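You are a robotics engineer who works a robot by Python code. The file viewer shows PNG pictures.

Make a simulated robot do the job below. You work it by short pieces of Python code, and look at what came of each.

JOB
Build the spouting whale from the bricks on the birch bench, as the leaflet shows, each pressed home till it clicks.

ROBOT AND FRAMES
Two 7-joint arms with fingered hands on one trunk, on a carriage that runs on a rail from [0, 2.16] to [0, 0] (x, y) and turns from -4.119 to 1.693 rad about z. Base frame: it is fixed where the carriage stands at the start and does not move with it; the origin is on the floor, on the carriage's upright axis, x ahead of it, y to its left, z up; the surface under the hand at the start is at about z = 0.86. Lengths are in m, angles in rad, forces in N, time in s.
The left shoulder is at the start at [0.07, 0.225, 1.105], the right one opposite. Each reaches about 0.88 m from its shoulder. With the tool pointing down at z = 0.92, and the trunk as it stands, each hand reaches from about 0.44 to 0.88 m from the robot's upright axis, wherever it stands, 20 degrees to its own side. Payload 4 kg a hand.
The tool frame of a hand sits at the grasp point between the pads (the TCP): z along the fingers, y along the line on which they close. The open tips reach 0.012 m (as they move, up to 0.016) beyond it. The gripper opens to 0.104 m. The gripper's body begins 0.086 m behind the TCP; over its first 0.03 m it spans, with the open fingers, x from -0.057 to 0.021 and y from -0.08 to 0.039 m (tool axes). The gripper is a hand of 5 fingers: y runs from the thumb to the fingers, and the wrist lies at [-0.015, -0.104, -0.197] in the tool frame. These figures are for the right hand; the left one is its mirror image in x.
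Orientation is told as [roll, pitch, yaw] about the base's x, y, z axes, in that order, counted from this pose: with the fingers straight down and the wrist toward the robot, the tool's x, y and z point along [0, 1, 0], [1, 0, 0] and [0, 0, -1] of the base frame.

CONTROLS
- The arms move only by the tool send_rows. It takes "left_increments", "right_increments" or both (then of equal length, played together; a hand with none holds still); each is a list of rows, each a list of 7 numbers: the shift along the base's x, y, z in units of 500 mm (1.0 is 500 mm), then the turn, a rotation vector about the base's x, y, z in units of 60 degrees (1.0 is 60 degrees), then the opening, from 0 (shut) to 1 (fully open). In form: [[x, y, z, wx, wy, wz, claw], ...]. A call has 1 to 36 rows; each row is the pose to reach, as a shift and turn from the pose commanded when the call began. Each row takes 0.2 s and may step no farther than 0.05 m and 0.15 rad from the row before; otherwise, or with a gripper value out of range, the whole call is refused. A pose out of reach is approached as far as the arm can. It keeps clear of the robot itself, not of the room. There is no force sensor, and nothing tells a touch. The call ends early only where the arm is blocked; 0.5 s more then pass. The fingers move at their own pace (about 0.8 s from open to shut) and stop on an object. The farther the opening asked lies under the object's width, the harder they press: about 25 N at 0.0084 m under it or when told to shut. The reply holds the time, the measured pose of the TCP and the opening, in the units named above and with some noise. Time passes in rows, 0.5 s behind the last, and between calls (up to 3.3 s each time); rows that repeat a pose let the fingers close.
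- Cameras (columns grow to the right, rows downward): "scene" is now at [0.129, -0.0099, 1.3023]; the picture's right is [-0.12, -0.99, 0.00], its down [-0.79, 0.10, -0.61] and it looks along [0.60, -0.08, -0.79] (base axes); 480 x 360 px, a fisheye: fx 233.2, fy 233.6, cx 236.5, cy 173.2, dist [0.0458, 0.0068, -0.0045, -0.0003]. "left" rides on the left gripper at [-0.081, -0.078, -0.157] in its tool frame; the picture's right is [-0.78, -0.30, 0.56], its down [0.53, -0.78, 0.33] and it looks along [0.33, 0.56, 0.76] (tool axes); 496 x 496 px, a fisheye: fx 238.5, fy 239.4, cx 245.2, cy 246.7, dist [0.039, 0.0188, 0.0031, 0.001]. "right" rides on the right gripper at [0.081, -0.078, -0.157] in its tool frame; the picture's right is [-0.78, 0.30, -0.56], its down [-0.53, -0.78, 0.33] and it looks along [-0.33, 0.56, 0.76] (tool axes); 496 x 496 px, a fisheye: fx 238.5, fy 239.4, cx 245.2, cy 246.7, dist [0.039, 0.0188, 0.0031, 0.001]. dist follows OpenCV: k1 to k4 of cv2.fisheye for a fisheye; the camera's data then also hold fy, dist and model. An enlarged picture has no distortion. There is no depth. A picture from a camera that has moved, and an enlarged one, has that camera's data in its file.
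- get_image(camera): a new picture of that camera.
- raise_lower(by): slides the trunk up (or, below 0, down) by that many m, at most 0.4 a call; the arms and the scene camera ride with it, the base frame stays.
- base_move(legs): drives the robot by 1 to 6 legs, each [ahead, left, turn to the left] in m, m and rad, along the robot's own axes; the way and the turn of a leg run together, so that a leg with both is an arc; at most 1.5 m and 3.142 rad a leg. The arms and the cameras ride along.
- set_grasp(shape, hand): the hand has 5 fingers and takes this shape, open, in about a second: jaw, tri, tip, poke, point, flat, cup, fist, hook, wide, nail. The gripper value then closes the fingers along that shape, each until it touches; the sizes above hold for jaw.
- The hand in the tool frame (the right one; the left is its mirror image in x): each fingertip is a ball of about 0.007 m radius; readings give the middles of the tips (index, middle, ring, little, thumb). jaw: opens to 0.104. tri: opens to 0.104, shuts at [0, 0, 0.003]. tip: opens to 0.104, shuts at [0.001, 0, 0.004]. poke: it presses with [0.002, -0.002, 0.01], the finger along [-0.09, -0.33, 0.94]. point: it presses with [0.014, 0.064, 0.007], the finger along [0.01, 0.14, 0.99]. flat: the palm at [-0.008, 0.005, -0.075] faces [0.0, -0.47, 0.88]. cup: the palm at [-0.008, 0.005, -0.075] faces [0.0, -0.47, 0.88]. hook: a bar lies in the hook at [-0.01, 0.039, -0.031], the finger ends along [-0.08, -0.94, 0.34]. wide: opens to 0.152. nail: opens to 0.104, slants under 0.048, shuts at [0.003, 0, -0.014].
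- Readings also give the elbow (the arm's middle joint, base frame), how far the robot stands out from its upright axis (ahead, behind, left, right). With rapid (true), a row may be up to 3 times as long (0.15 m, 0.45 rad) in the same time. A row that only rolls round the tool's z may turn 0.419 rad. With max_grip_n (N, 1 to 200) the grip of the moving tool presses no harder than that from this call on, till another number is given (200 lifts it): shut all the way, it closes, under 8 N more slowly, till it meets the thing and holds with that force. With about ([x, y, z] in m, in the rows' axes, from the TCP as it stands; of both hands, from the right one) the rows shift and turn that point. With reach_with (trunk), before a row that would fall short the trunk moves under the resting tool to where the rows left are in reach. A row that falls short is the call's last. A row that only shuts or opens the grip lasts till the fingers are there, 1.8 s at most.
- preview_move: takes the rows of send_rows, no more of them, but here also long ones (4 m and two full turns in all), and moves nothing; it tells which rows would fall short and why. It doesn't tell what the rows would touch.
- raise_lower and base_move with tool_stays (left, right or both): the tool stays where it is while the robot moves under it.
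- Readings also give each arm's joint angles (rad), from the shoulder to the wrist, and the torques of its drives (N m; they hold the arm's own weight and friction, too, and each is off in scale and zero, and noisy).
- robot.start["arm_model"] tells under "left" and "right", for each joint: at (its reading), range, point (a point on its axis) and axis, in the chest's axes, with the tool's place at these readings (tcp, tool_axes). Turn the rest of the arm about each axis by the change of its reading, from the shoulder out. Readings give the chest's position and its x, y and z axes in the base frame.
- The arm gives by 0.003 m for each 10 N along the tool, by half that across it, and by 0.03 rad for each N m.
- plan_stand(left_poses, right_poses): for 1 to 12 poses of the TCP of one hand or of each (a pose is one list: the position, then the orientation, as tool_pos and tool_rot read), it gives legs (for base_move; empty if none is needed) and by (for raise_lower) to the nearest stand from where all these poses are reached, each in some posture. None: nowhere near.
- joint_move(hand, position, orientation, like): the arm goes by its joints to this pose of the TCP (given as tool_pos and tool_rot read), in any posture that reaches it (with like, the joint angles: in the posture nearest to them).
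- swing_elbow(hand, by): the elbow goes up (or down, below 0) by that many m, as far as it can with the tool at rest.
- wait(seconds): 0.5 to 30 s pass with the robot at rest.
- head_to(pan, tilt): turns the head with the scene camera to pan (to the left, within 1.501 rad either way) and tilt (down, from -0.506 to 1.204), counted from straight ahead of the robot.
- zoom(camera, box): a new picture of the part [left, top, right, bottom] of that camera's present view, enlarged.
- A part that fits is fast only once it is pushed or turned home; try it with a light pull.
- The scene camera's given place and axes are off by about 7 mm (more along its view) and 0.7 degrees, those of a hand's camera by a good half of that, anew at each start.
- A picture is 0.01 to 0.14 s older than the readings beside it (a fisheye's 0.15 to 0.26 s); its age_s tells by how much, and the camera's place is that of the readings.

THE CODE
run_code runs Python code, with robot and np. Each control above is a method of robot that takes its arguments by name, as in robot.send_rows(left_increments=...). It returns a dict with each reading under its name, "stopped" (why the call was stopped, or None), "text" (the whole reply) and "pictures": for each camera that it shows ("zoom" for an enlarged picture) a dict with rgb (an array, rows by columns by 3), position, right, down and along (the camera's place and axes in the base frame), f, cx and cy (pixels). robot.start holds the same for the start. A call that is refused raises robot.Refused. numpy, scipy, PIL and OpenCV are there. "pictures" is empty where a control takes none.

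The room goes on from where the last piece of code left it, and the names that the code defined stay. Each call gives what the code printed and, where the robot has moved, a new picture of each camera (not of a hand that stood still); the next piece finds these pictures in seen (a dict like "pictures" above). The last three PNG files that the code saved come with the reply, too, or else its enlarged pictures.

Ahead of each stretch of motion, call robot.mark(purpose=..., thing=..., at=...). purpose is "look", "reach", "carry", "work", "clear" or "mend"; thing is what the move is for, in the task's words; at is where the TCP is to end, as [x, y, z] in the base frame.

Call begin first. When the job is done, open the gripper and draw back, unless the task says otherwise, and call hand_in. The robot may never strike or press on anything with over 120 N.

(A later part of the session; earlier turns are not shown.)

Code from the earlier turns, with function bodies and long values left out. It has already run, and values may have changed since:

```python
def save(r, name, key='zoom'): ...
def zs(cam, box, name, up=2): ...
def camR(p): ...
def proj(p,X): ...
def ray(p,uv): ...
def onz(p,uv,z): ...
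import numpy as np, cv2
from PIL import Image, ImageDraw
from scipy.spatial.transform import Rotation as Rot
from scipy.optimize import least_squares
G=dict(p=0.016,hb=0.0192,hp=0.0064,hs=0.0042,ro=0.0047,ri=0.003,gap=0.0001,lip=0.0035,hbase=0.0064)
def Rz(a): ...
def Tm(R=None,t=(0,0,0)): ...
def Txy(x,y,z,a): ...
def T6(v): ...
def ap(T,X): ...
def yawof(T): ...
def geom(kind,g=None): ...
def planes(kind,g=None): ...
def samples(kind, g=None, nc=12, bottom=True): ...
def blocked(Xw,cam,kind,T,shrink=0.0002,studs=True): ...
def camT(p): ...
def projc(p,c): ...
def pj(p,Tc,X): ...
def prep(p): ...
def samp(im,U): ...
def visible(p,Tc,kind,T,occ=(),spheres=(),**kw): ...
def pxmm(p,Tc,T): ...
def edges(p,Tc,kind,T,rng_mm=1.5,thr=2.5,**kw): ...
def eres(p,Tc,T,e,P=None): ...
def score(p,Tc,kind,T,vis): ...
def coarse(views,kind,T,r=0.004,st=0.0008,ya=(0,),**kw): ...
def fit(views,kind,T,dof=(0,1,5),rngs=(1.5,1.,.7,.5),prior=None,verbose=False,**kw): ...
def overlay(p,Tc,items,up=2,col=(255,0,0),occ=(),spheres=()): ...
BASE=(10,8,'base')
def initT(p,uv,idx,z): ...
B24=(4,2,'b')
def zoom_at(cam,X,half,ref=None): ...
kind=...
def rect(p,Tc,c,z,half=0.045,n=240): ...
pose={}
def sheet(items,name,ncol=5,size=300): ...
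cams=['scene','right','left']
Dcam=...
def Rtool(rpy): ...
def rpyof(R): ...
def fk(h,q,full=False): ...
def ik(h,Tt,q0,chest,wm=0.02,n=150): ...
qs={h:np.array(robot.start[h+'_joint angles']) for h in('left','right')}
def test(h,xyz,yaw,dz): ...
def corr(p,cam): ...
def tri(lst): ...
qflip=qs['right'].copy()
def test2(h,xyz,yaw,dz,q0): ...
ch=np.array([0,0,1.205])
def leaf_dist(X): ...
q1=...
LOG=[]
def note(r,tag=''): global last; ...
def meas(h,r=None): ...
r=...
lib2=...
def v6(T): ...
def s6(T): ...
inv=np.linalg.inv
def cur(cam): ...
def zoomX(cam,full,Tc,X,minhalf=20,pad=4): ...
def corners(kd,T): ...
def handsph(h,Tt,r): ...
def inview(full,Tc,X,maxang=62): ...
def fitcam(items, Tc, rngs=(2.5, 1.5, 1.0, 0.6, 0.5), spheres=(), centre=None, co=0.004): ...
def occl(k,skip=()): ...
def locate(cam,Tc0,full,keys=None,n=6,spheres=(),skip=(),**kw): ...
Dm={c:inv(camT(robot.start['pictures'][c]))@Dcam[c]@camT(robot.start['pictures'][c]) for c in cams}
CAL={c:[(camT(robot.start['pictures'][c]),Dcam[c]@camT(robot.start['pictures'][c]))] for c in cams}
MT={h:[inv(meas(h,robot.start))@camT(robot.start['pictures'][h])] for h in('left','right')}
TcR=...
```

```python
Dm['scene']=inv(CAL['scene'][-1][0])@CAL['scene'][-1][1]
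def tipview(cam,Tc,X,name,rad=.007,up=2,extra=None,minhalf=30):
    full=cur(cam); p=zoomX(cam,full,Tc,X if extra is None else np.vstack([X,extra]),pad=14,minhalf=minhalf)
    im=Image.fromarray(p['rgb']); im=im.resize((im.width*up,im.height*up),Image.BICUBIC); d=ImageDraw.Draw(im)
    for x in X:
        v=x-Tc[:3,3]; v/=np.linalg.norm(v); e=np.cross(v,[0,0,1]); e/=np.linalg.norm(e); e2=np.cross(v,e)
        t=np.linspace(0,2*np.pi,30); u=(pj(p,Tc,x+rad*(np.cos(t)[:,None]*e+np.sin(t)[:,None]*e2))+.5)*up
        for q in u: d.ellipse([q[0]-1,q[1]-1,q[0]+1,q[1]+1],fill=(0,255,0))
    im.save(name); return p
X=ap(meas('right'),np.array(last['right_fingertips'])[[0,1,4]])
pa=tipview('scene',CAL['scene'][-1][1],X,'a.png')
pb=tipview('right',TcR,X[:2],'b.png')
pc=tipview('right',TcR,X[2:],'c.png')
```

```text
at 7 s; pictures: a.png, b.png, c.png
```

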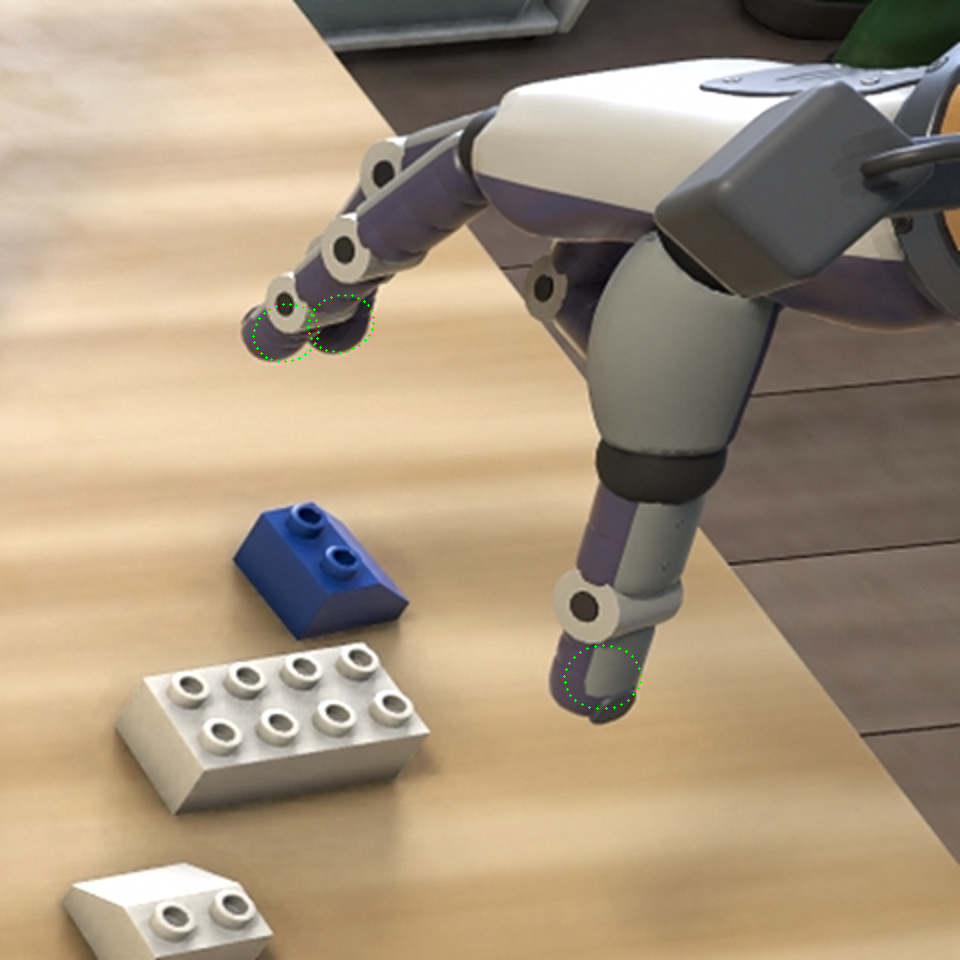

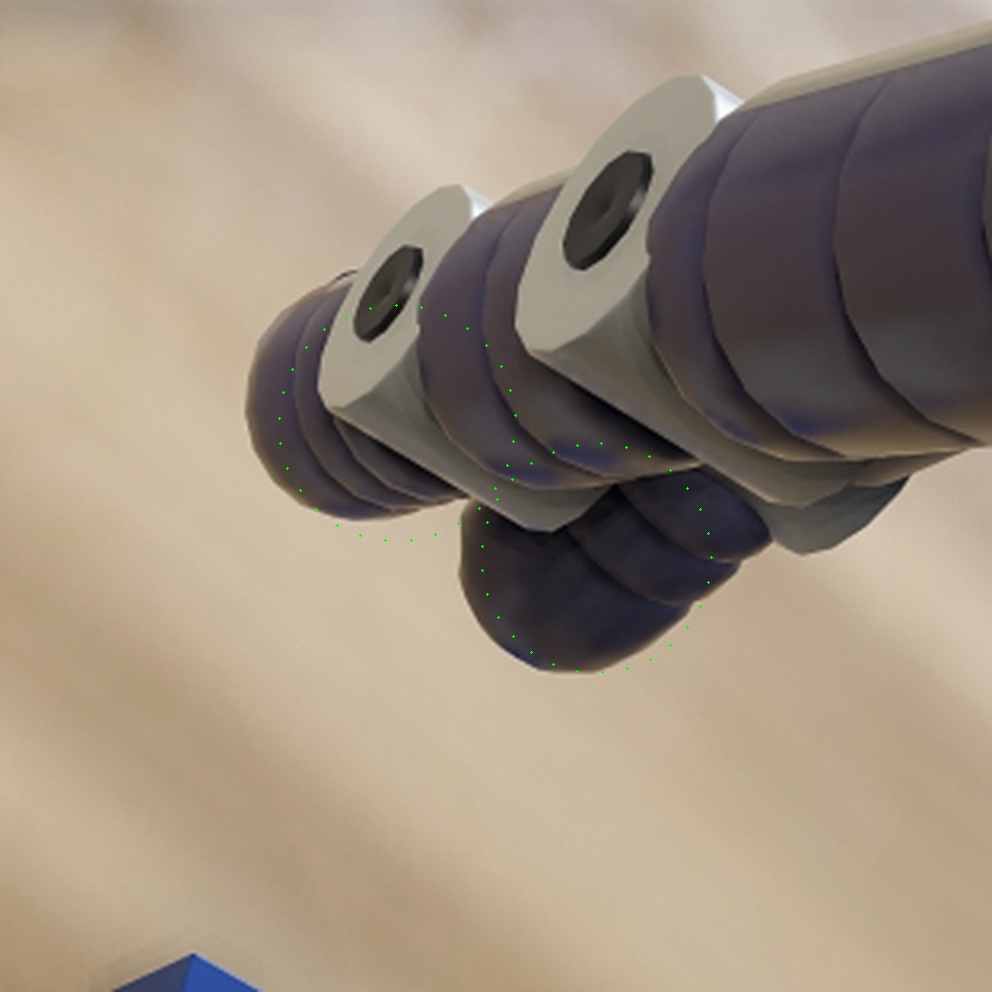

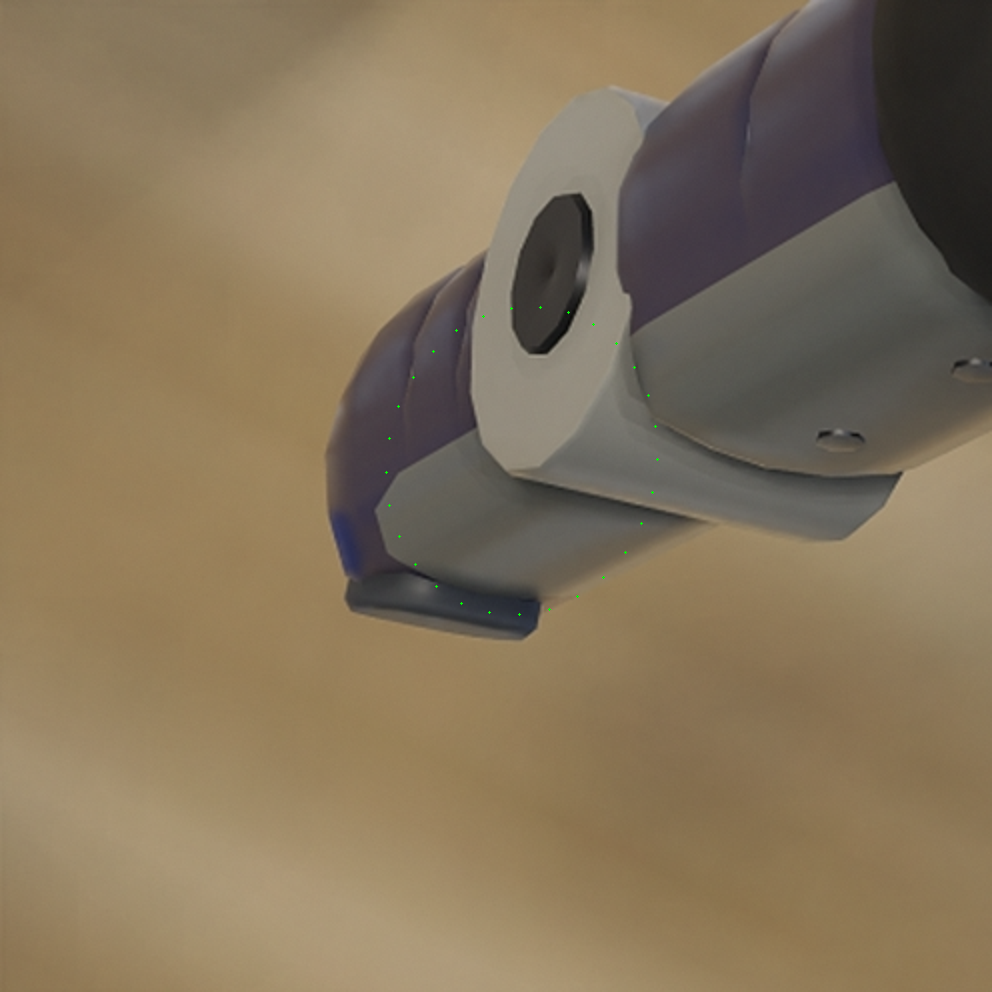

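```python
def wp(p,Tc): return dict(p,position=Tc[:3,3],right=Tc[:3,0],down=Tc[:3,1],along=Tc[:3,2])
sc=wp(pa,CAL['scene'][-1][1])
Xs=[tri([(sc,np.array(a)/2-.5),(wp(p,TcR),np.array(b)/2-.5)]) for a,p,b in (((272,331),pb,(362,404)),((338,323),pb,(574,556)),((592,681),pc,(476,462)))]
print((np.array(Xs)-X)*1000)
print(meas('right')[:3,3]); Tq=fk('right',last['right_joint angles']); print(Tq[:3,3]+last['chest position'],rpyof(Tq[:3,:3]))
```

```text
[[ 1.616   1.9606 -1.4689]
 [-1.6299  2.1166  1.3968]
 [-1.0485  2.8776  0.3438]]
[ 0.5225 -0.4562  0.9596]
[ 0.5226 -0.4556  0.9599] [-0.0007  0.0013  0.0734]
at 7 s; pictures: none, as the robot has not moved
```

```python
lib3=r'''
from scipy.spatial.transform import Slerp
def TT(xyz,yawdeg): return Tm(Rtool([0,0,np.radians(yawdeg)]),xyz)
def tyaw(T): return np.degrees(rpyof(T[:3,:3])[2])
def interp(A,B,s):
    w=Rot.from_matrix(B[:3,:3]@A[:3,:3].T).as_rotvec()
    return Tm(Rot.from_rotvec(w*s).as_matrix()@A[:3,:3],A[:3,3]*(1-s)+B[:3,3]*s)
def dist(A,B):
    return max(np.linalg.norm(A[:3,3]-B[:3,3]),Rot.from_matrix(B[:3,:3]@A[:3,:3].T).magnitude()*0.32)
def path(T0,g0,wps,v=0.042,acc=0.014,vend=0.004,v0=0.004):
    # wps: (T, grip, blend radius); returns [(T,grip)] one per row
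    P=[(T0,g0,0)]+list(wps); D=[]
    L=[max(dist(P[i][0],P[i+1][0]),1e-6) for i in range(len(P)-1)]
    rad=[0]+[min(P[i][2],L[i-1]*(.5 if i>1 else .9),L[i]*(.5 if i<len(P)-2 else .9)) for i in range(1,len(P)-1)]+[0]
    def at(i,s): return interp(P[i][0],P[i+1][0],s),P[i][1]*(1-s)+P[i+1][1]*s
    for i in range(len(P)-1):
        for s in np.linspace(rad[i]/L[i],1-rad[i+1]/L[i],40): D.append(at(i,s))
        if i<len(P)-2 and rad[i+1]>0:
            a=at(i,1-rad[i+1]/L[i]); b=at(i+1,rad[i+1]/L[i+1]); m=P[i+1]
            for s in np.linspace(0,1,20)[1:-1]:
                D.append((interp(interp(a[0],m[0],s),interp(m[0],b[0],s),s),(1-s)**2*a[1]+2*s*(1-s)*m[1]+s*s*b[1]))
    ds=np.array([dist(D[i][0],D[i+1][0]) for i in range(len(D)-1)])+1e-9; S=np.r_[0,np.cumsum(ds)]; Sm=(S[1:]+S[:-1])/2
    vel=np.minimum(v,np.minimum(np.sqrt(v0**2+2*acc*Sm),np.sqrt(vend**2+2*acc*.7*(S[-1]-Sm))))
    t=np.r_[0,np.cumsum(ds/vel)]; n=max(1,int(np.ceil(t[-1]))); out=[]
    for tt in np.arange(1,n+1)/n*t[-1]:
        i=min(np.searchsorted(t,tt,side='right')-1,len(D)-2); s=np.clip((tt-t[i])/(t[i+1]-t[i]),0,1)
        out.append((interp(D[i][0],D[i+1][0],s),D[i][1]*(1-s)+D[i+1][1]*s))
    return out
def torows(T0,seq):
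    return [[float(x) for x in np.r_[(T[:3,3]-T0[:3,3])/.5,Rot.from_matrix(T[:3,:3]@T0[:3,:3].T).as_rotvec()/(np.pi/3),np.clip(g,0,1)]] for T,g in seq]
def brief(h,r=None):
    r=r or last; m=meas(h,r); e=(m[:3,3]-cmd[h][:3,3])*1000; w=np.degrees(Rot.from_matrix(m[:3,:3]@cmd[h][:3,:3].T).as_rotvec())
    print(h,'t',r['time_s'],'pos',m[:3,3],'yaw %.1f'%tyaw(m),'meas-cmd',np.round(e,1),np.round(w,2),'w',r[h+'_gripper_width'],'stop',r['stopped'])
    print('   q',r[h+'_joint angles'],'tau',r[h+'_joint torques'],'chest',r['chest position'][2]); print('   tips',np.round(np.array(r[h+'_fingertips'])[[0,1,4]]*1000,1).tolist())
def run(seqs,tag='',**kw):
    n=max(len(s) for s in seqs.values()); seqs={h:list(s)+[s[-1]]*(n-len(s)) for h,s in seqs.items()}
    k=int(np.ceil(n/36)); m=int(np.ceil(n/k))
    for i in range(0,n,m):
        r=note(robot.send_rows(**{h+'_increments':torows(cmd[h],s[i:i+m]) for h,s in seqs.items()},**kw),tag)
        for h,s in seqs.items(): cmd[h],grip[h]=s[i:i+m][-1]
        if r['stopped']:
            print('STOPPED',r['text']); break
    for h in seqs: brief(h)
    return r
def prev(h,seq):
    st=max(1,int(np.ceil(len(seq)/36))); s=seq[::-1][::st][::-1]
    r=robot.preview_move(**{h+'_increments':torows(cmd[h],s)}); print('preview',len(seq),'rows:',r['text'][:600])
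def up(T,dz): return Tm(None,(0,0,dz))@T
def W2R(T): return Tm(None,-OFF)@T
'''
open('lib3.py','w').write(lib3); exec(lib3)
OFF=np.array([-.0003,.0020,0.])
HE={'right':inv(TcR)@Tm(None,OFF)@meas('right'),'left':inv(CAL['left'][-1][1])@Tm(None,OFF)@meas('left')}
cmd={'right':TT([.524,-.455,.96],4.1),'left':TT([.5545,.0966,1.2762],0)}; grip={'right':1.,'left':1.}
def toolW(h,Tc): return Tc@HE[h]
def goal(h,Tw,Tc):
    # command that brings the tool from where the camera sees it to Tw (my world)
    Tn=toolW(h,Tc); return Tm(Tw[:3,:3]@Tn[:3,:3].T@cmd[h][:3,:3],cmd[h][:3,3]+Tw[:3,3]-Tn[:3,3])
Tg=TT(pose['P'][:3,3]+[0,0,.0175],np.degrees(yawof(pose['P']))+90)
Tcmd=goal('right',Tg,TcR); print(Tcmd[:3,3],np.degrees(rpyof(Tcmd[:3,:3])))
seq=path(cmd['right'],1.,[(up(Tcmd,.03),.5,.01),(Tcmd,.5,0)])
prev('right',seq)
robot.mark(purpose='reach',thing='white 2x4 brick',at=Tcmd[:3,3].tolist())
r=run({'right':seq+[(Tcmd,.5),(Tcmd,0.)]},'grasp P')
```

```text
[ 0.5256 -0.4556  0.8759] [ 0.1148 -0.1144  4.0144]
preview 5 rows: every row is in reach
right fingertips at the last pose, as now bent (base frame): [[0.583, -0.444, 0.873], [0.585, -0.46, 0.872], [0.52, -0.481, 0.931], [0.52, -0.492, 0.937], [0.466, -0.46, 0.874]]
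right t 10.4 pos [ 0.5265 -0.4543  0.8761] yaw 4.3 meas-cmd [0.9 1.3 0.2] [-0.24  0.1   0.28] w 0.0248 stop None
   q [0.665, 1.405, -0.951, 1.756, 1.152, -0.709, 0.384] tau [9.63, 11.95, 7.43, 0.61, -0.22, 0.81, 0.09] chest 1.2059
   tips [[8.1, 19.0, 3.6], [-9.6, 18.7, 3.9], [0.5, -21.4, 2.5]]
at 10 s; pictures: scene, right
```

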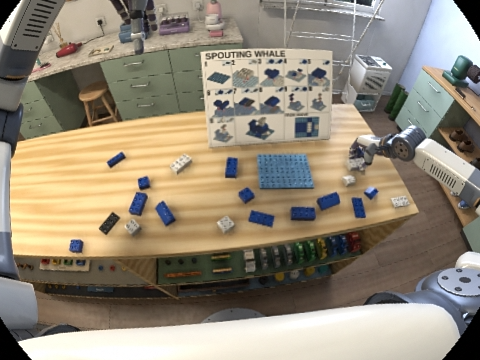

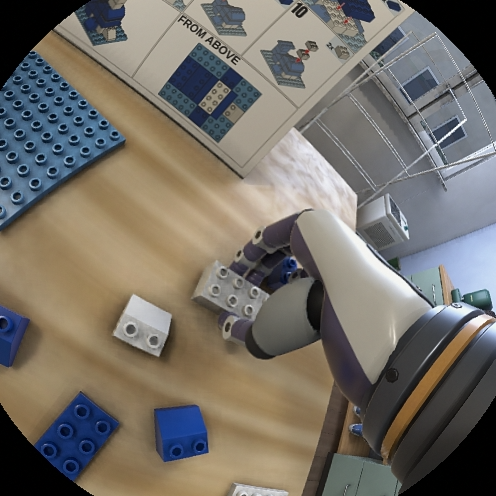

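```python
def camguess(h): return Tm(None,OFF)@meas(h)@inv(HE[h])
def look(h,keys=None,skip=(),n=6,**kw):
    full=cur(h); Tc0=camguess(h); sph=handsph(h,Tc0@HE[h],last)
    Tc,info,items=locate(h,Tc0,full,keys=keys,n=n,spheres=sph,skip=skip,**kw)
    CAL[h].append((camT(full),Tc,meas(h),cmd[h].copy()))
    D=toolW(h,Tc)@inv(meas(h)); print('cam',info); print('  seen-reading',np.round((toolW(h,Tc)[:3,3]-meas(h)[:3,3])*1000,1),np.round(np.degrees(v6(D)[3:]),2),' seen-cmd',np.round((toolW(h,Tc)[:3,3]-cmd[h][:3,3])*1000,1))
    return Tc,full,items
def held(h,k,Tc,full,T0,dof=range(6),co=0.003,name='a.png',others=(),prior=np.array([.003]*3+[.08]*3),rngs=(1.5,1.,.7,.5,.4)):
    sph=handsph(h,toolW(h,Tc),last); p=zoomX(h,full,Tc,corners(kind[k],T0),pad=10); occ=[(kind[j],pose[j]) for j in others]
    T=T0
    if co: T=coarse([(p,Tc)],kind[k],T0,r=co,st=.0006,ya=np.radians([-3,0,3]),spheres=sph,occ=occ)[1]
    T,info,es=fit([(p,Tc)],kind[k],T,dof=dof,spheres=sph,prior=prior,rngs=rngs,occ=occ)
    if name: overlay(p,Tc,[(kind[k],T)],spheres=sph,occ=occ).save(name)
    print('held',k,info,'pos',T[:3,3],'rpy',np.round(Rot.from_matrix(T[:3,:3]).as_euler('xyz',degrees=True),2))
    return T,p
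Tc,full,items=look('right',skip=('P','O'))
Tb,p=held('right','P',Tc,full,pose['P'])
print(s6(inv(toolW('right',Tc))@Tb), s6(inv(pose['P'])@Tb))
fs=cur('scene'); Tcs=camT(fs)@Dm['scene']
ps=zoomX('scene',fs,Tcs,corners(B24,Tb),pad=14); overlay(ps,Tcs,[(B24,Tb)]).save('b.png')
```

```text
cam {'Q': (152, np.float64(0.06)), 'R': (137, np.float64(0.04))}
  seen-reading [-2.2  1.7  0.6] [-0.02  0.42 -0.02]  seen-cmd [-1.3  2.9  0.8]
held P [(209, 213, 0.21)] pos [ 0.524  -0.4549  0.858 ] rpy [ -1.06  -0.27 -86.85]
t(mm) [-2.22 -0.38 18.7 ] r(deg) [ -1.78 179.84   1.01] t(mm) [ 0.17  0.17 -0.03] r(deg) [-1.06 -0.26 -0.95]
at 10 s; pictures: a.png, b.png
```

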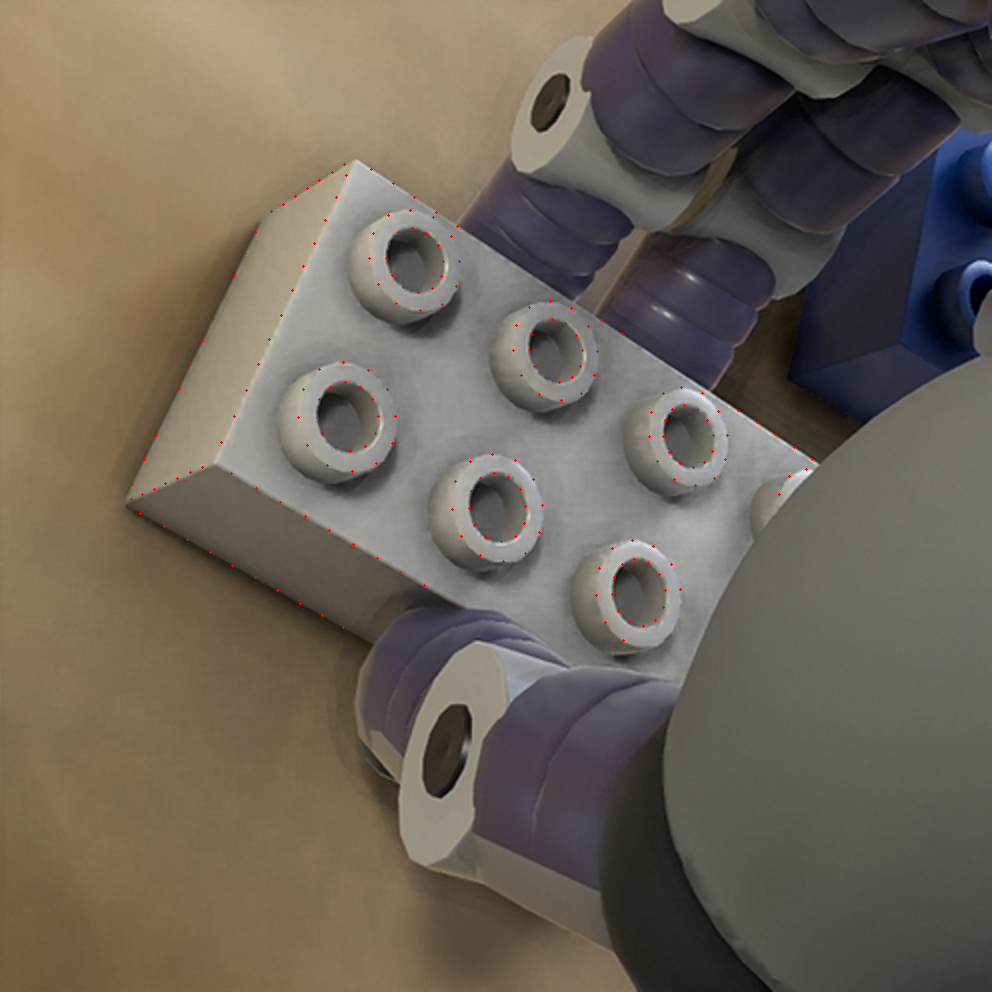

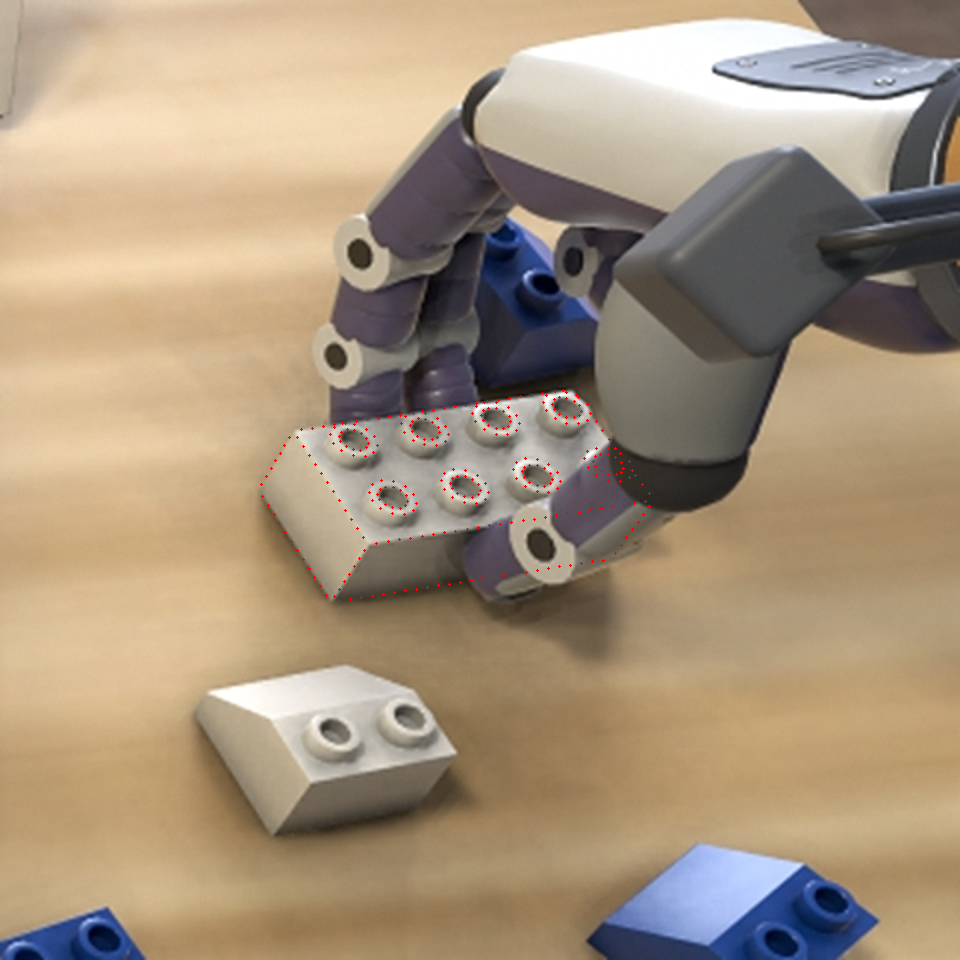

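```python
HB,HP=.0192,.0064
def slot(cu,cv,z,yaw): return Txy((cu-4.5)*.016,(cv-3.5)*.016,HP+z,np.radians(yaw))
SL=dict(P=slot(5.5,4.5,0,0),B=slot(5.5,2.5,0,0),
 J=slot(.5,3.5,0,0),M=slot(2.5,3.5,0,90),
 O=slot(5.5,6.5,0,180),R=slot(5.5,.5,0,0),
 I=slot(4.5,3.5,HB,90),D=slot(6.5,3.5,HB,90),
 C=slot(.5,3.5,HB,0),E=slot(2.5,3.5,HB,-90),
 S=slot(4.5,3.5,2*HB,90),F=slot(6.5,3.5,2*HB,90),
 A=slot(4.5,3.5,2*HB+HP,-90),N=slot(6.5,3.5,2*HB+HP,90),
 H=slot(.5,3.5,2*HB,0),L=slot(.5,3.5,3*HB,90),
 G=slot(5.5,3.5,3*HB+HP,0),K=slot(5.5,3.5,4*HB+HP,0),
 Q=slot(8.5,3.5,0,90),T=slot(5.5,3.5,5*HB+HP,90))
built=[]
def target(k): return pose['PL']@SL[k]
Tt=toolW('right',Tc); INH=inv(Tt)@Tb
Tw=up(target('P'),.012)@inv(INH)
Tw=TT(Tw[:3,3],tyaw(Tw))
Th=goal('right',Tw,Tc); print(Th[:3,3],np.degrees(rpyof(Th[:3,:3])))
a=up(cmd['right'],.045); b=Th.copy(); b[2,3]=a[2,3]
seq=path(cmd['right'],0,[(a,0,.03),(b,0,.02),(Th,0,0)])
prev('right',seq)
robot.mark(purpose='carry',thing='white 2x4 brick',at=Th[:3,3].tolist())
r=run({'right':seq},'carry P')
```

```text
[ 0.5492 -0.2275  0.8943] [ 0.2188 -0.5359 -5.7801]
preview 10 rows: every row is in reach
right fingertips at the last pose, as now bent (base frame): [[0.569, -0.221, 0.891], [0.567, -0.239, 0.89], [0.539, -0.251, 0.954], [0.537, -0.262, 0.96], [0.528, -0.225, 0.891]]
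right t 13.0 pos [ 0.55   -0.2278  0.8942] yaw -5.6 meas-cmd [ 0.8 -0.3 -0.1] [0.13 0.01 0.22] w 0.0236 stop None
   q [0.82, 0.901, -1.011, 2.0, 0.578, -1.354, 1.073] tau [14.16, 5.96, 6.65, 2.55, -0.64, 0.36, 0.07] chest 1.2059
   tips [[8.1, 19.0, 3.6], [-9.2, 18.5, 3.7], [0.5, -21.4, 2.5]]
at 13 s; pictures: scene, right
```

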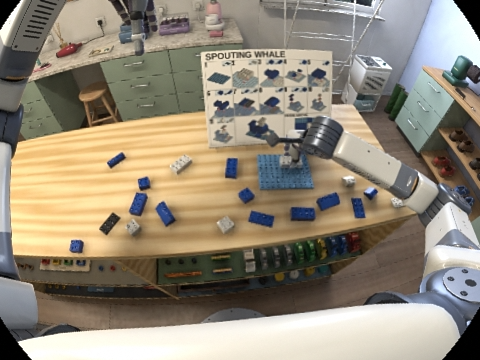

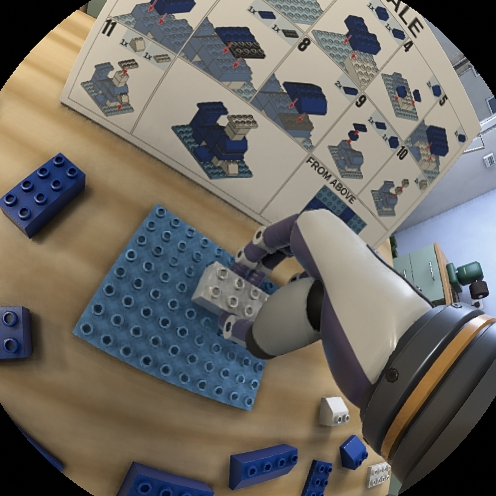

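```python
lib4=r'''
def struct_items(cam,full,Tc0,extra_occ=(),wide=True):
    items=[]; occ=[(kind[j],pose[j]) for j in built]+list(extra_occ)
    X=corners(BASE,pose['PL'])
    if built: X=np.vstack([X]+[corners(kind[j],pose[j]) for j in built])
    p=zoomX(cam,full,Tc0,X,pad=4)
    items.append((p,BASE,pose['PL'],occ))
    if built:
        X=np.vstack([corners(kind[j],pose[j]) for j in built]); p2=zoomX(cam,full,Tc0,X,pad=4) if cam!='scene' else p
        for j in built: items.append((p2,kind[j],pose[j],[(kind[i],pose[i]) for i in built if i!=j]+list(extra_occ)))
    return items
def armsph(h,Tt):
    sx=1 if h=='right' else -1
    return handsph(h,Tt,last)+[(ap(Tt,[sx*.085,-.085,-.165])[0],.04),(ap(Tt,[sx*-.015,-.104,-.197])[0],.055),(ap(Tt,[sx*.03,-.1,-.19])[0],.04)]
ST={}
def measure(h,k,Tguess=None,scene=True,co=0.002,name='a.png',prior=np.array([.003]*3+[.06]*3),dof=range(6),cco=.003):
    full=cur(h); Tc=camguess(h)
    Tb=Tguess if Tguess is not None else Tc@ST[h,'inh']
    sph=handsph(h,toolW(h,Tc),last)
    items=struct_items(h,full,Tc,[(kind[k],Tb)])
    Tc0=Tc; Tc,info=fitcam(items,Tc,spheres=sph,co=cco,rngs=(1.5,1.,.6,.5,.4))
    if Tguess is None: Tb=Tc@ST[h,'inh']
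    CAL[h].append((camT(full),Tc,meas(h),cmd[h].copy()))
    Tt=toolW(h,Tc); sph=handsph(h,Tt,last); occ=[(kind[j],pose[j]) for j in built]
    print('cam',[i and (i[0],float(i[1])) for i in info],'seen-reading',np.round((Tt[:3,3]-meas(h)[:3,3])*1000,1),np.round(np.degrees(v6(Tt@inv(meas(h)))[3:]),2))
    p=zoomX(h,full,Tc,corners(kind[k],Tb),pad=14,minhalf=40); views=[(p,Tc)]
    if co: Tb=coarse(views,kind[k],Tb,r=co,st=.0005,ya=np.radians([-2,0,2]),spheres=sph,occ=occ)[1]
    T1,info,es=fit(views,kind[k],Tb,dof=dof,spheres=sph,occ=occ,prior=prior,rngs=(1.2,.8,.6,.4,.4))
    print(' hand view ',info,s6(rel(k,T1)))
    ims=[]
    T=T1
    if scene:
        fs=cur('scene'); Ts=camT(fs)@Dm['scene']; sa=armsph(h,Tt)
        its=struct_items('scene',fs,Ts,[(kind[k],T1)])
        Ts,info=fitcam(its,Ts,spheres=sa,co=.002,rngs=(1.5,1.,.7,.5)); ST['Ts']=Ts
        ps=zoomX('scene',fs,Ts,corners(kind[k],T1),pad=6,minhalf=24); views.append((ps,Ts))
        T,info2,es=fit(views,kind[k],T1,dof=dof,spheres=sa[:-3] ,occ=occ,prior=prior,rngs=(.9,.6,.5,.4))
        print(' both views',info2,s6(rel(k,T)))
    for q,Tq in views:
        ims.append(np.array(overlay(q,Tq,[(kind[k],T)],spheres=sph,occ=occ).resize((800,800),Image.LANCZOS)))
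    if name: Image.fromarray(np.hstack(ims)).save(name)
    ST[h,'inh_prev']=ST.get((h,'inh')); ST[h,'inh']=inv(Tc)@T; ST[h,'Tc']=Tc; ST[h,'Tb']=T; ST['views']=views
    if ST[h,'inh_prev'] is not None: print(' moved in hand',s6(inv(ST[h,'inh_prev'])@ST[h,'inh']))
    return Tc,T
def symtarget(k,T):
    t=target(k); kd=kind[k]
    opts=[0] if kd[2]=='s' else ([0,180] if kd[0]!=kd[1] else [0,90,180,270])
    return min([t@Txy(0,0,0,np.radians(a)) for a in opts],key=lambda x:Rot.from_matrix(x[:3,:3].T@T[:3,:3]).magnitude())
def rel(k,T):
    # offset from the seat, in the plate's axes
    t=symtarget(k,T); R=pose['PL'][:3,:3]
    return Tm(R.T@T[:3,:3]@t[:3,:3].T@R,R.T@(T[:3,3]-t[:3,3]))
'''
open('lib4.py','w').write(lib4); exec(lib4)
ST['right','inh']=inv(Tc)@Tb
Tc,Tb=measure('right','P')
```

```text
cam [(1504, 0.06)] seen-reading [-1.8  2.1 -1.2] [ 0.02  0.37 -0.04]
 hand view  [(203, 209, 0.23)] t(mm) [ 1.38 -0.02  9.81] r(deg) [0.04 0.44 0.21]
 both views [(202, 210, 0.38), (160, 169, 0.52)] t(mm) [ 1.07 -0.6  10.74] r(deg) [-0.41  0.32  0.08]
 moved in hand t(mm) [ 0.04 -0.82  0.82] r(deg) [0.09 0.14 0.17]
at 13 s; pictures: a.png
```

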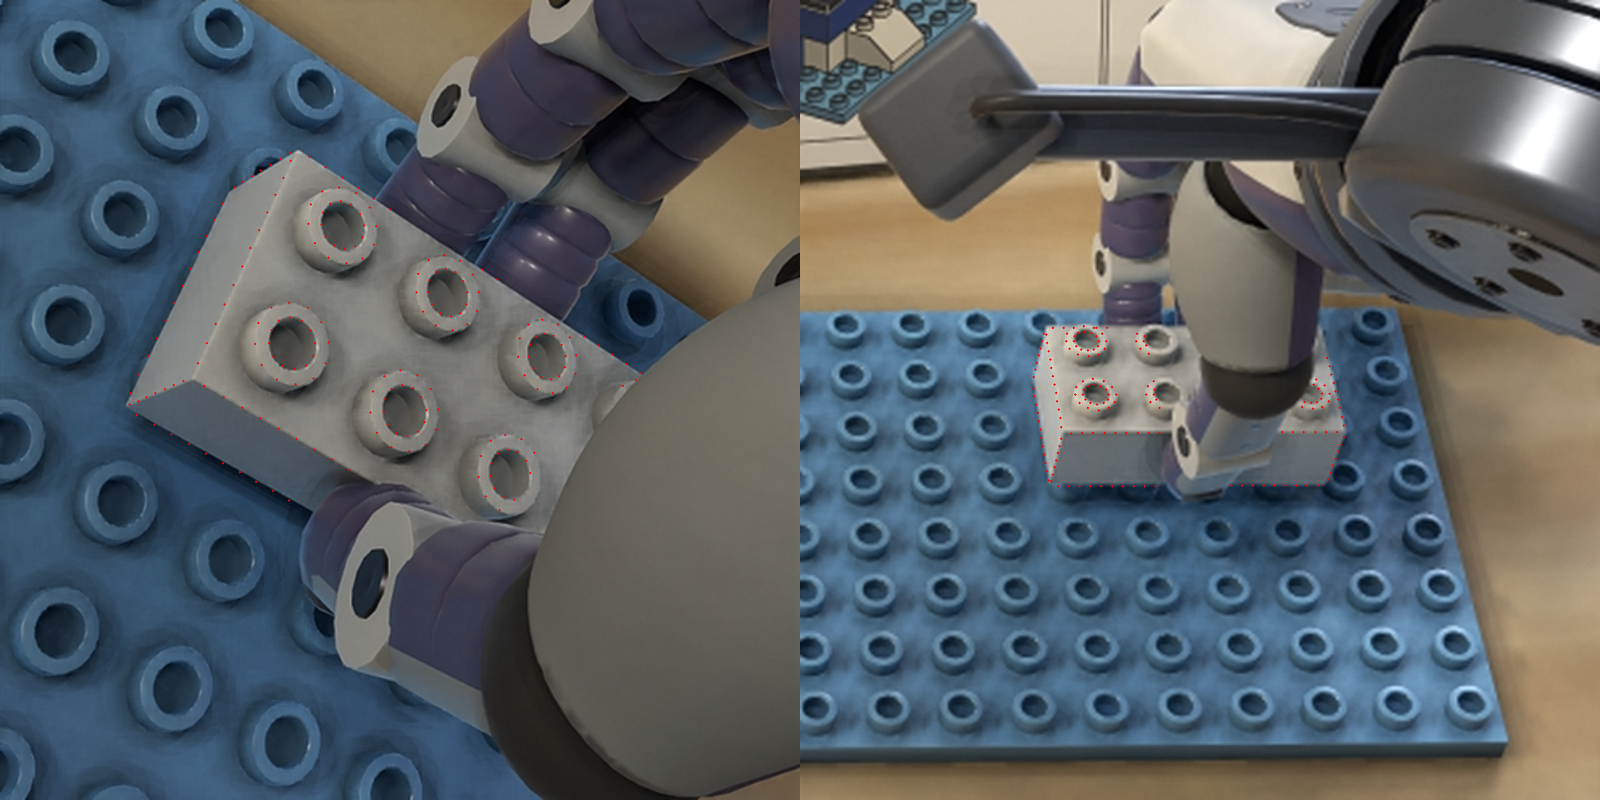

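```python
full=cur('right')
p1=zoomX('right',full,Tc,ap(Tb,[[-.024,-.008,.02],[-.03,-.016,0],[-.008,.008,.022]]),minhalf=36)
p2=zoomX('right',full,Tc,ap(pose['PL'],[[-.04,-.024,.01]]),minhalf=36)
Image.fromarray(np.hstack([p1['rgb'],p2['rgb']])).resize((1800,900),Image.LANCZOS).save('a.png')
def geofit(views,kd,T,gk,classes=(0,1,2,3),rg=.6,**kw):
    es=[edges(p,Tq,kd,T,rg,**kw) for p,Tq in views]
    P0=samples(kd)[0]; J=np.stack([(samples(kd,dict(G,**{g:G[g]+1e-5}))[0]-P0)/1e-5 for g in gk],-1) if gk else np.zeros((len(P0),3,0))
    def f(x):
        r=np.concatenate([(eres(p,Tq,T@T6(x[:6]),e,e['P']+J[e['idx']]@x[6:])*e['w'])[np.isin(e['C'],classes)] for (p,Tq),e in zip(views,es)]); return np.sign(r)*np.sqrt(.5*np.log1p(r*r/.5))
    s=least_squares(f,np.zeros(6+len(gk)),x_scale=1e-3); 
    return T@T6(s.x[:6]),{g:round((G[g]+d)*1000,2) for g,d in zip(gk,s.x[6:])},round(np.median(abs(s.fun)),3)
sph=handsph('right',toolW('right',Tc),last)
pp=zoomX('right',full,Tc,corners(BASE,pose['PL']))
for cl,gk in (((0,1,2,3),['hs','ro','ri','gap']),((1,),['ri']),((2,),['ro']),((0,),['gap'])):
    T,g,m=geofit([(pp,Tc)],BASE,pose['PL'],gk,cl,spheres=sph,occ=[(B24,Tb)]); print('plate',cl,g,m,s6(inv(pose['PL'])@T))
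for vs,nm in ((ST['views'][:1],'hand'),(ST['views'],'both')):
  for cl,gk in (((0,1,2,3),['hs','ro','ri','gap','hb']),((0,1,2,3),['hs','ro','ri']),((0,3),[]),((0,3),['gap','hb']),((1,),['ri'])):
    T,g,m=geofit(vs,B24,Tb,gk,cl,spheres=sph); print(nm,cl,g,m,s6(rel('P',T)))
```

```text
plate (0, 1, 2, 3) {'hs': np.float64(4.22), 'ro': np.float64(4.59), 'ri': np.float64(2.94), 'gap': np.float64(0.16)} 0.088 t(mm) [ 0.06  0.02 -0.06] r(deg) [ 0.02 -0.03 -0.  ]
plate (1,) {'ri': np.float64(2.94)} 0.097 t(mm) [ 0.04  0.02 -0.01] r(deg) [ 0.   -0.02  0.  ]
plate (2,) {'ro': np.float64(4.59)} 0.065 t(mm) [ 0.09  0.06 -0.12] r(deg) [ 0.11 -0.05  0.02]
plate (0,) {'gap': np.float64(0.49)} 0.063 t(mm) [-0.15 -0.24  0.72] r(deg) [ 0.18 -0.06 -0.01]
hand (0, 1, 2, 3) {'hs': np.float64(4.08), 'ro': np.float64(4.65), 'ri': np.float64(2.95), 'gap': np.float64(0.25), 'hb': np.float64(18.92)} 0.131 t(mm) [ 1.31 -0.15 10.08] r(deg) [-0.14  0.49  0.2 ]
hand (0, 1, 2, 3) {'hs': np.float64(4.08), 'ro': np.float64(4.65), 'ri': np.float64(2.95)} 0.132 t(mm) [ 1.34 -0.11  9.95] r(deg) [-0.1   0.47  0.2 ]
hand (0, 3) {} 0.131 t(mm) [ 1.36 -0.07  9.89] r(deg) [-0.1   0.49  0.25]
hand (0, 3) {'gap': np.float64(-0.67), 'hb': np.float64(20.02)} 0.122 t(mm) [ 5.08  4.19 -0.19] r(deg) [-0.16  0.5   0.25]
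hand (1,) {'ri': np.float64(2.94)} 0.085 t(mm) [ 1.24 -0.1   9.9 ] r(deg) [0.01 0.62 0.21]
both (0, 1, 2, 3) {'hs': np.float64(3.89), 'ro': np.float64(4.64), 'ri': np.float64(2.93), 'gap': np.float64(0.29), 'hb': np.float64(18.63)} 0.23 t(mm) [ 0.87 -0.82 11.49] r(deg) [-0.68  0.61  0.16]
both (0, 1, 2, 3) {'hs': np.float64(3.81), 'ro': np.float64(4.65), 'ri': np.float64(2.94)} 0.254 t(mm) [ 0.94 -0.82 11.16] r(deg) [-0.72  0.51  0.09]
both (0, 3) {} 0.225 t(mm) [ 0.95 -0.9  11.37] r(deg) [-0.54  0.46 -0.01]
both (0, 3) {'gap': np.float64(0.3), 'hb': np.float64(18.77)} 0.228 t(mm) [ 0.89 -0.87 11.55] r(deg) [-0.46  0.51  0.07]
both (1,) {'ri': np.float64(2.93)} 0.297 t(mm) [ 0.45 -0.88 11.08] r(deg) [-0.48  1.2   0.34]
at 13 s; pictures: a.png
```

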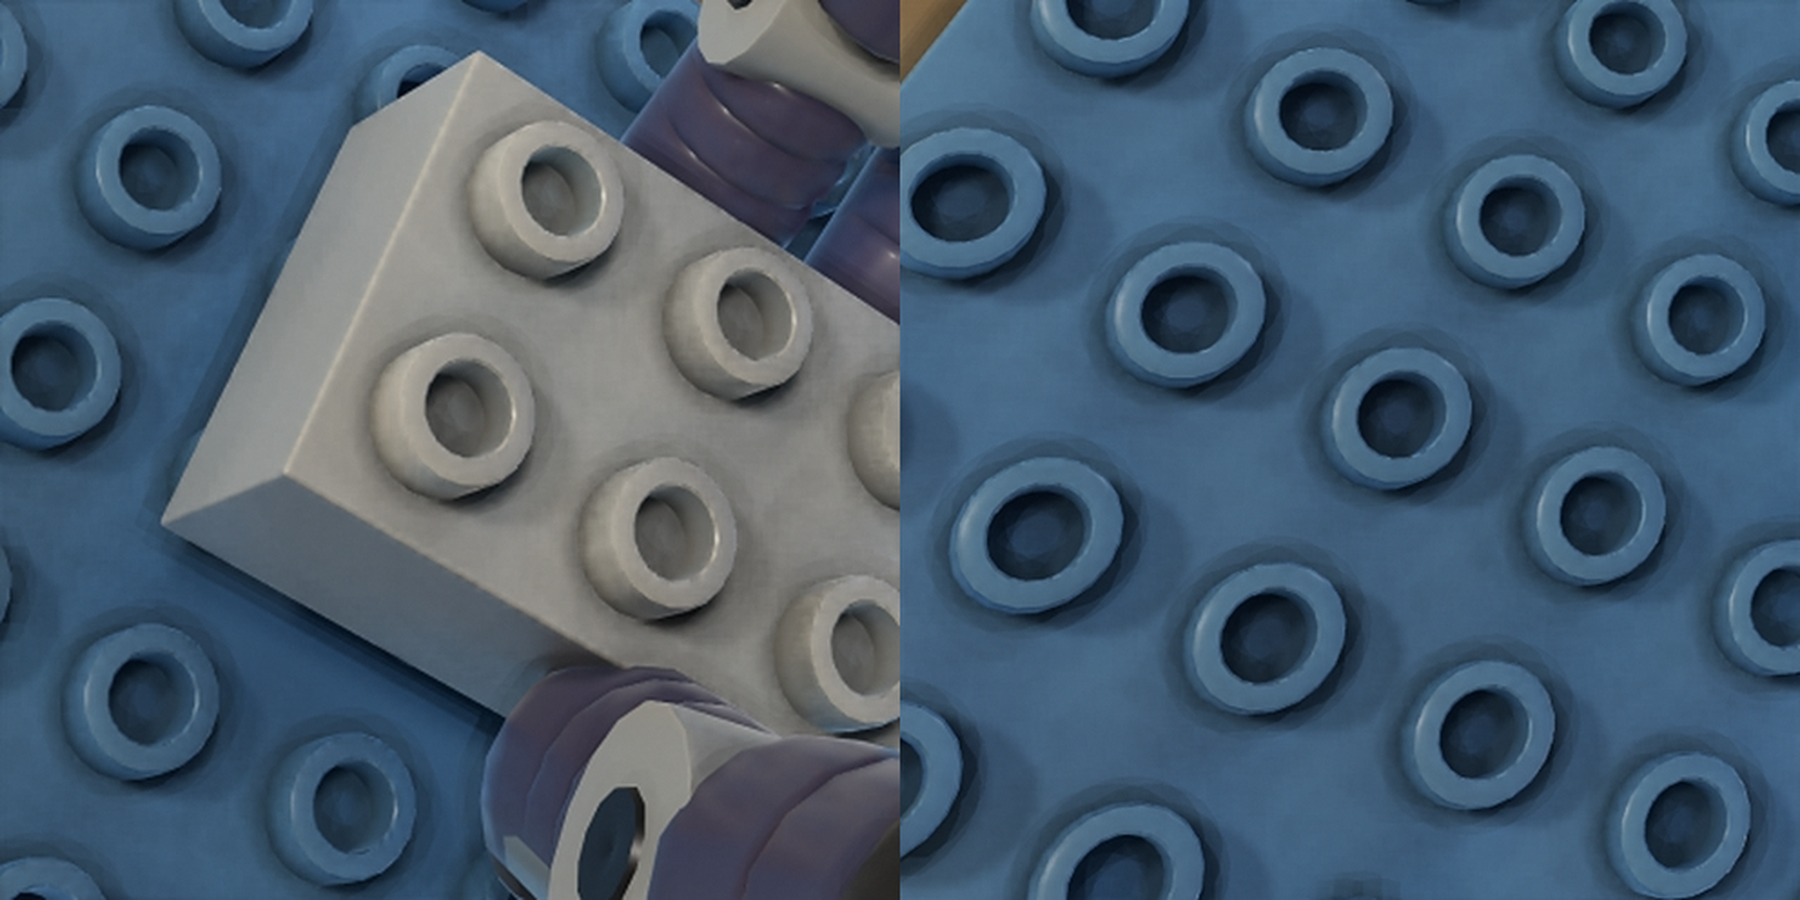

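```python
fs=cur('scene'); Ts=camT(fs)@Dm['scene']; sa=armsph('right',toolW('right',Tc))
Th1=geofit(ST['views'][:1],B24,Tb,[],spheres=sph)[0]
for half in (24,32,40,50):
    ps=zoomX('scene',fs,Ts,corners(B24,Tb),pad=0,minhalf=half)
    Ts2,info=fitcam([(ps,BASE,pose['PL'],[(B24,Tb)])],Ts,spheres=sa,co=.002,rngs=(1.5,1,.7,.5))
    T,inf,es=fit([(ps,Ts2)],B24,Th1,dof=(0,2),spheres=sa[:-3],rngs=(1.2,.8,.6,.5))
    T2,inf2,es=fit([(ps,ST['Ts'])],B24,Th1,dof=(0,2),spheres=sa[:-3],rngs=(1.2,.8,.6,.5))
    print(half,ps['f'],info,inf,s6(rel('P',T)),s6(rel('P',T2)),ps['age_s'])
print(full['age_s'])
ps=zoomX('scene',fs,Ts,corners(B24,Tb),pad=0,minhalf=40)
overlay(ps,ST['Ts'],[(B24,Th1),(BASE,pose['PL'])],up=5,spheres=sa).crop((600,700,1800,1900)).save('a.png')
```

```text
24 1790.6 [(1375, np.float64(0.06))] [(159, 167, 0.29)] t(mm) [ 1.07 -0.01 10.96] r(deg) [0.05 0.44 0.2 ] t(mm) [ 1.17 -0.01 10.82] r(deg) [0.05 0.44 0.2 ] 0.235
32 1632.2 [(1505, np.float64(0.06))] [(159, 167, 0.26)] t(mm) [ 1.07 -0.01 11.01] r(deg) [0.05 0.44 0.2 ] t(mm) [ 1.3  -0.01 10.7 ] r(deg) [0.05 0.44 0.2 ] 0.235
40 1297.4 [(1627, np.float64(0.09))] [(160, 167, 0.27)] t(mm) [ 1.11 -0.01 10.92] r(deg) [0.05 0.44 0.2 ] t(mm) [ 1.21 -0.01 10.82] r(deg) [0.05 0.44 0.2 ] 0.235
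50 1027.5 [(1627, np.float64(0.14))] [(161, 167, 0.26)] t(mm) [ 1.09 -0.01 10.95] r(deg) [0.05 0.44 0.2 ] t(mm) [ 1.11 -0.01 11.05] r(deg) [0.05 0.44 0.2 ] 0.235
0.172
at 13 s; pictures: a.png
```

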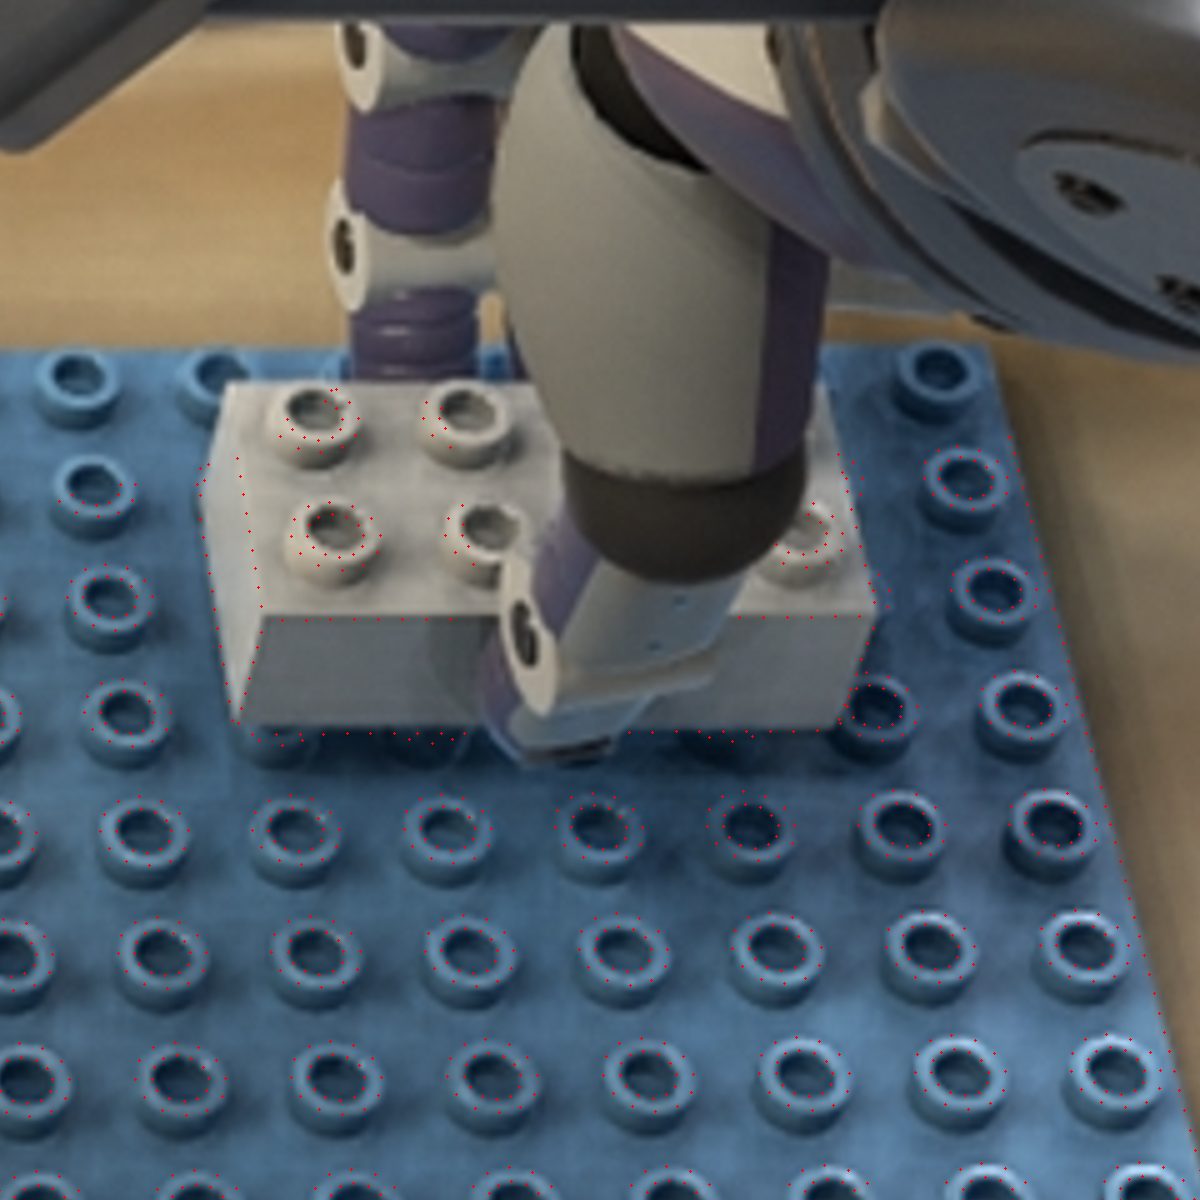

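```python
r=note(robot.wait(seconds=0.5)); brief('right')
Tc,Tb=measure('right','P')
```

```text
right t 13.5 pos [ 0.5499 -0.228   0.8942] yaw -5.4 meas-cmd [ 0.7 -0.5 -0.1] [ 0.06 -0.04  0.34] w 0.0236 stop None
   q [0.82, 0.901, -1.011, 2.0, 0.578, -1.354, 1.072] tau [13.74, 5.72, 6.75, 1.98, -0.72, 0.42, 0.11] chest 1.206
   tips [[8.1, 19.0, 3.6], [-9.2, 18.5, 3.7], [0.5, -21.4, 2.5]]
cam [(1507, 0.06)] seen-reading [-1.4  2.1 -0.2] [ 0.12  0.34 -0.15]
 hand view  [(203, 208, 0.21)] t(mm) [ 1.55  0.26 10.99] r(deg) [0.09 0.54 0.48]
 both views [(203, 208, 0.22), (156, 169, 0.25)] t(mm) [ 1.48  0.26 10.99] r(deg) [0.13 0.66 0.5 ]
 moved in hand t(mm) [ 0.3   0.48 -0.74] r(deg) [0.47 0.3  0.42]
at 13 s; pictures: scene, a.png
```

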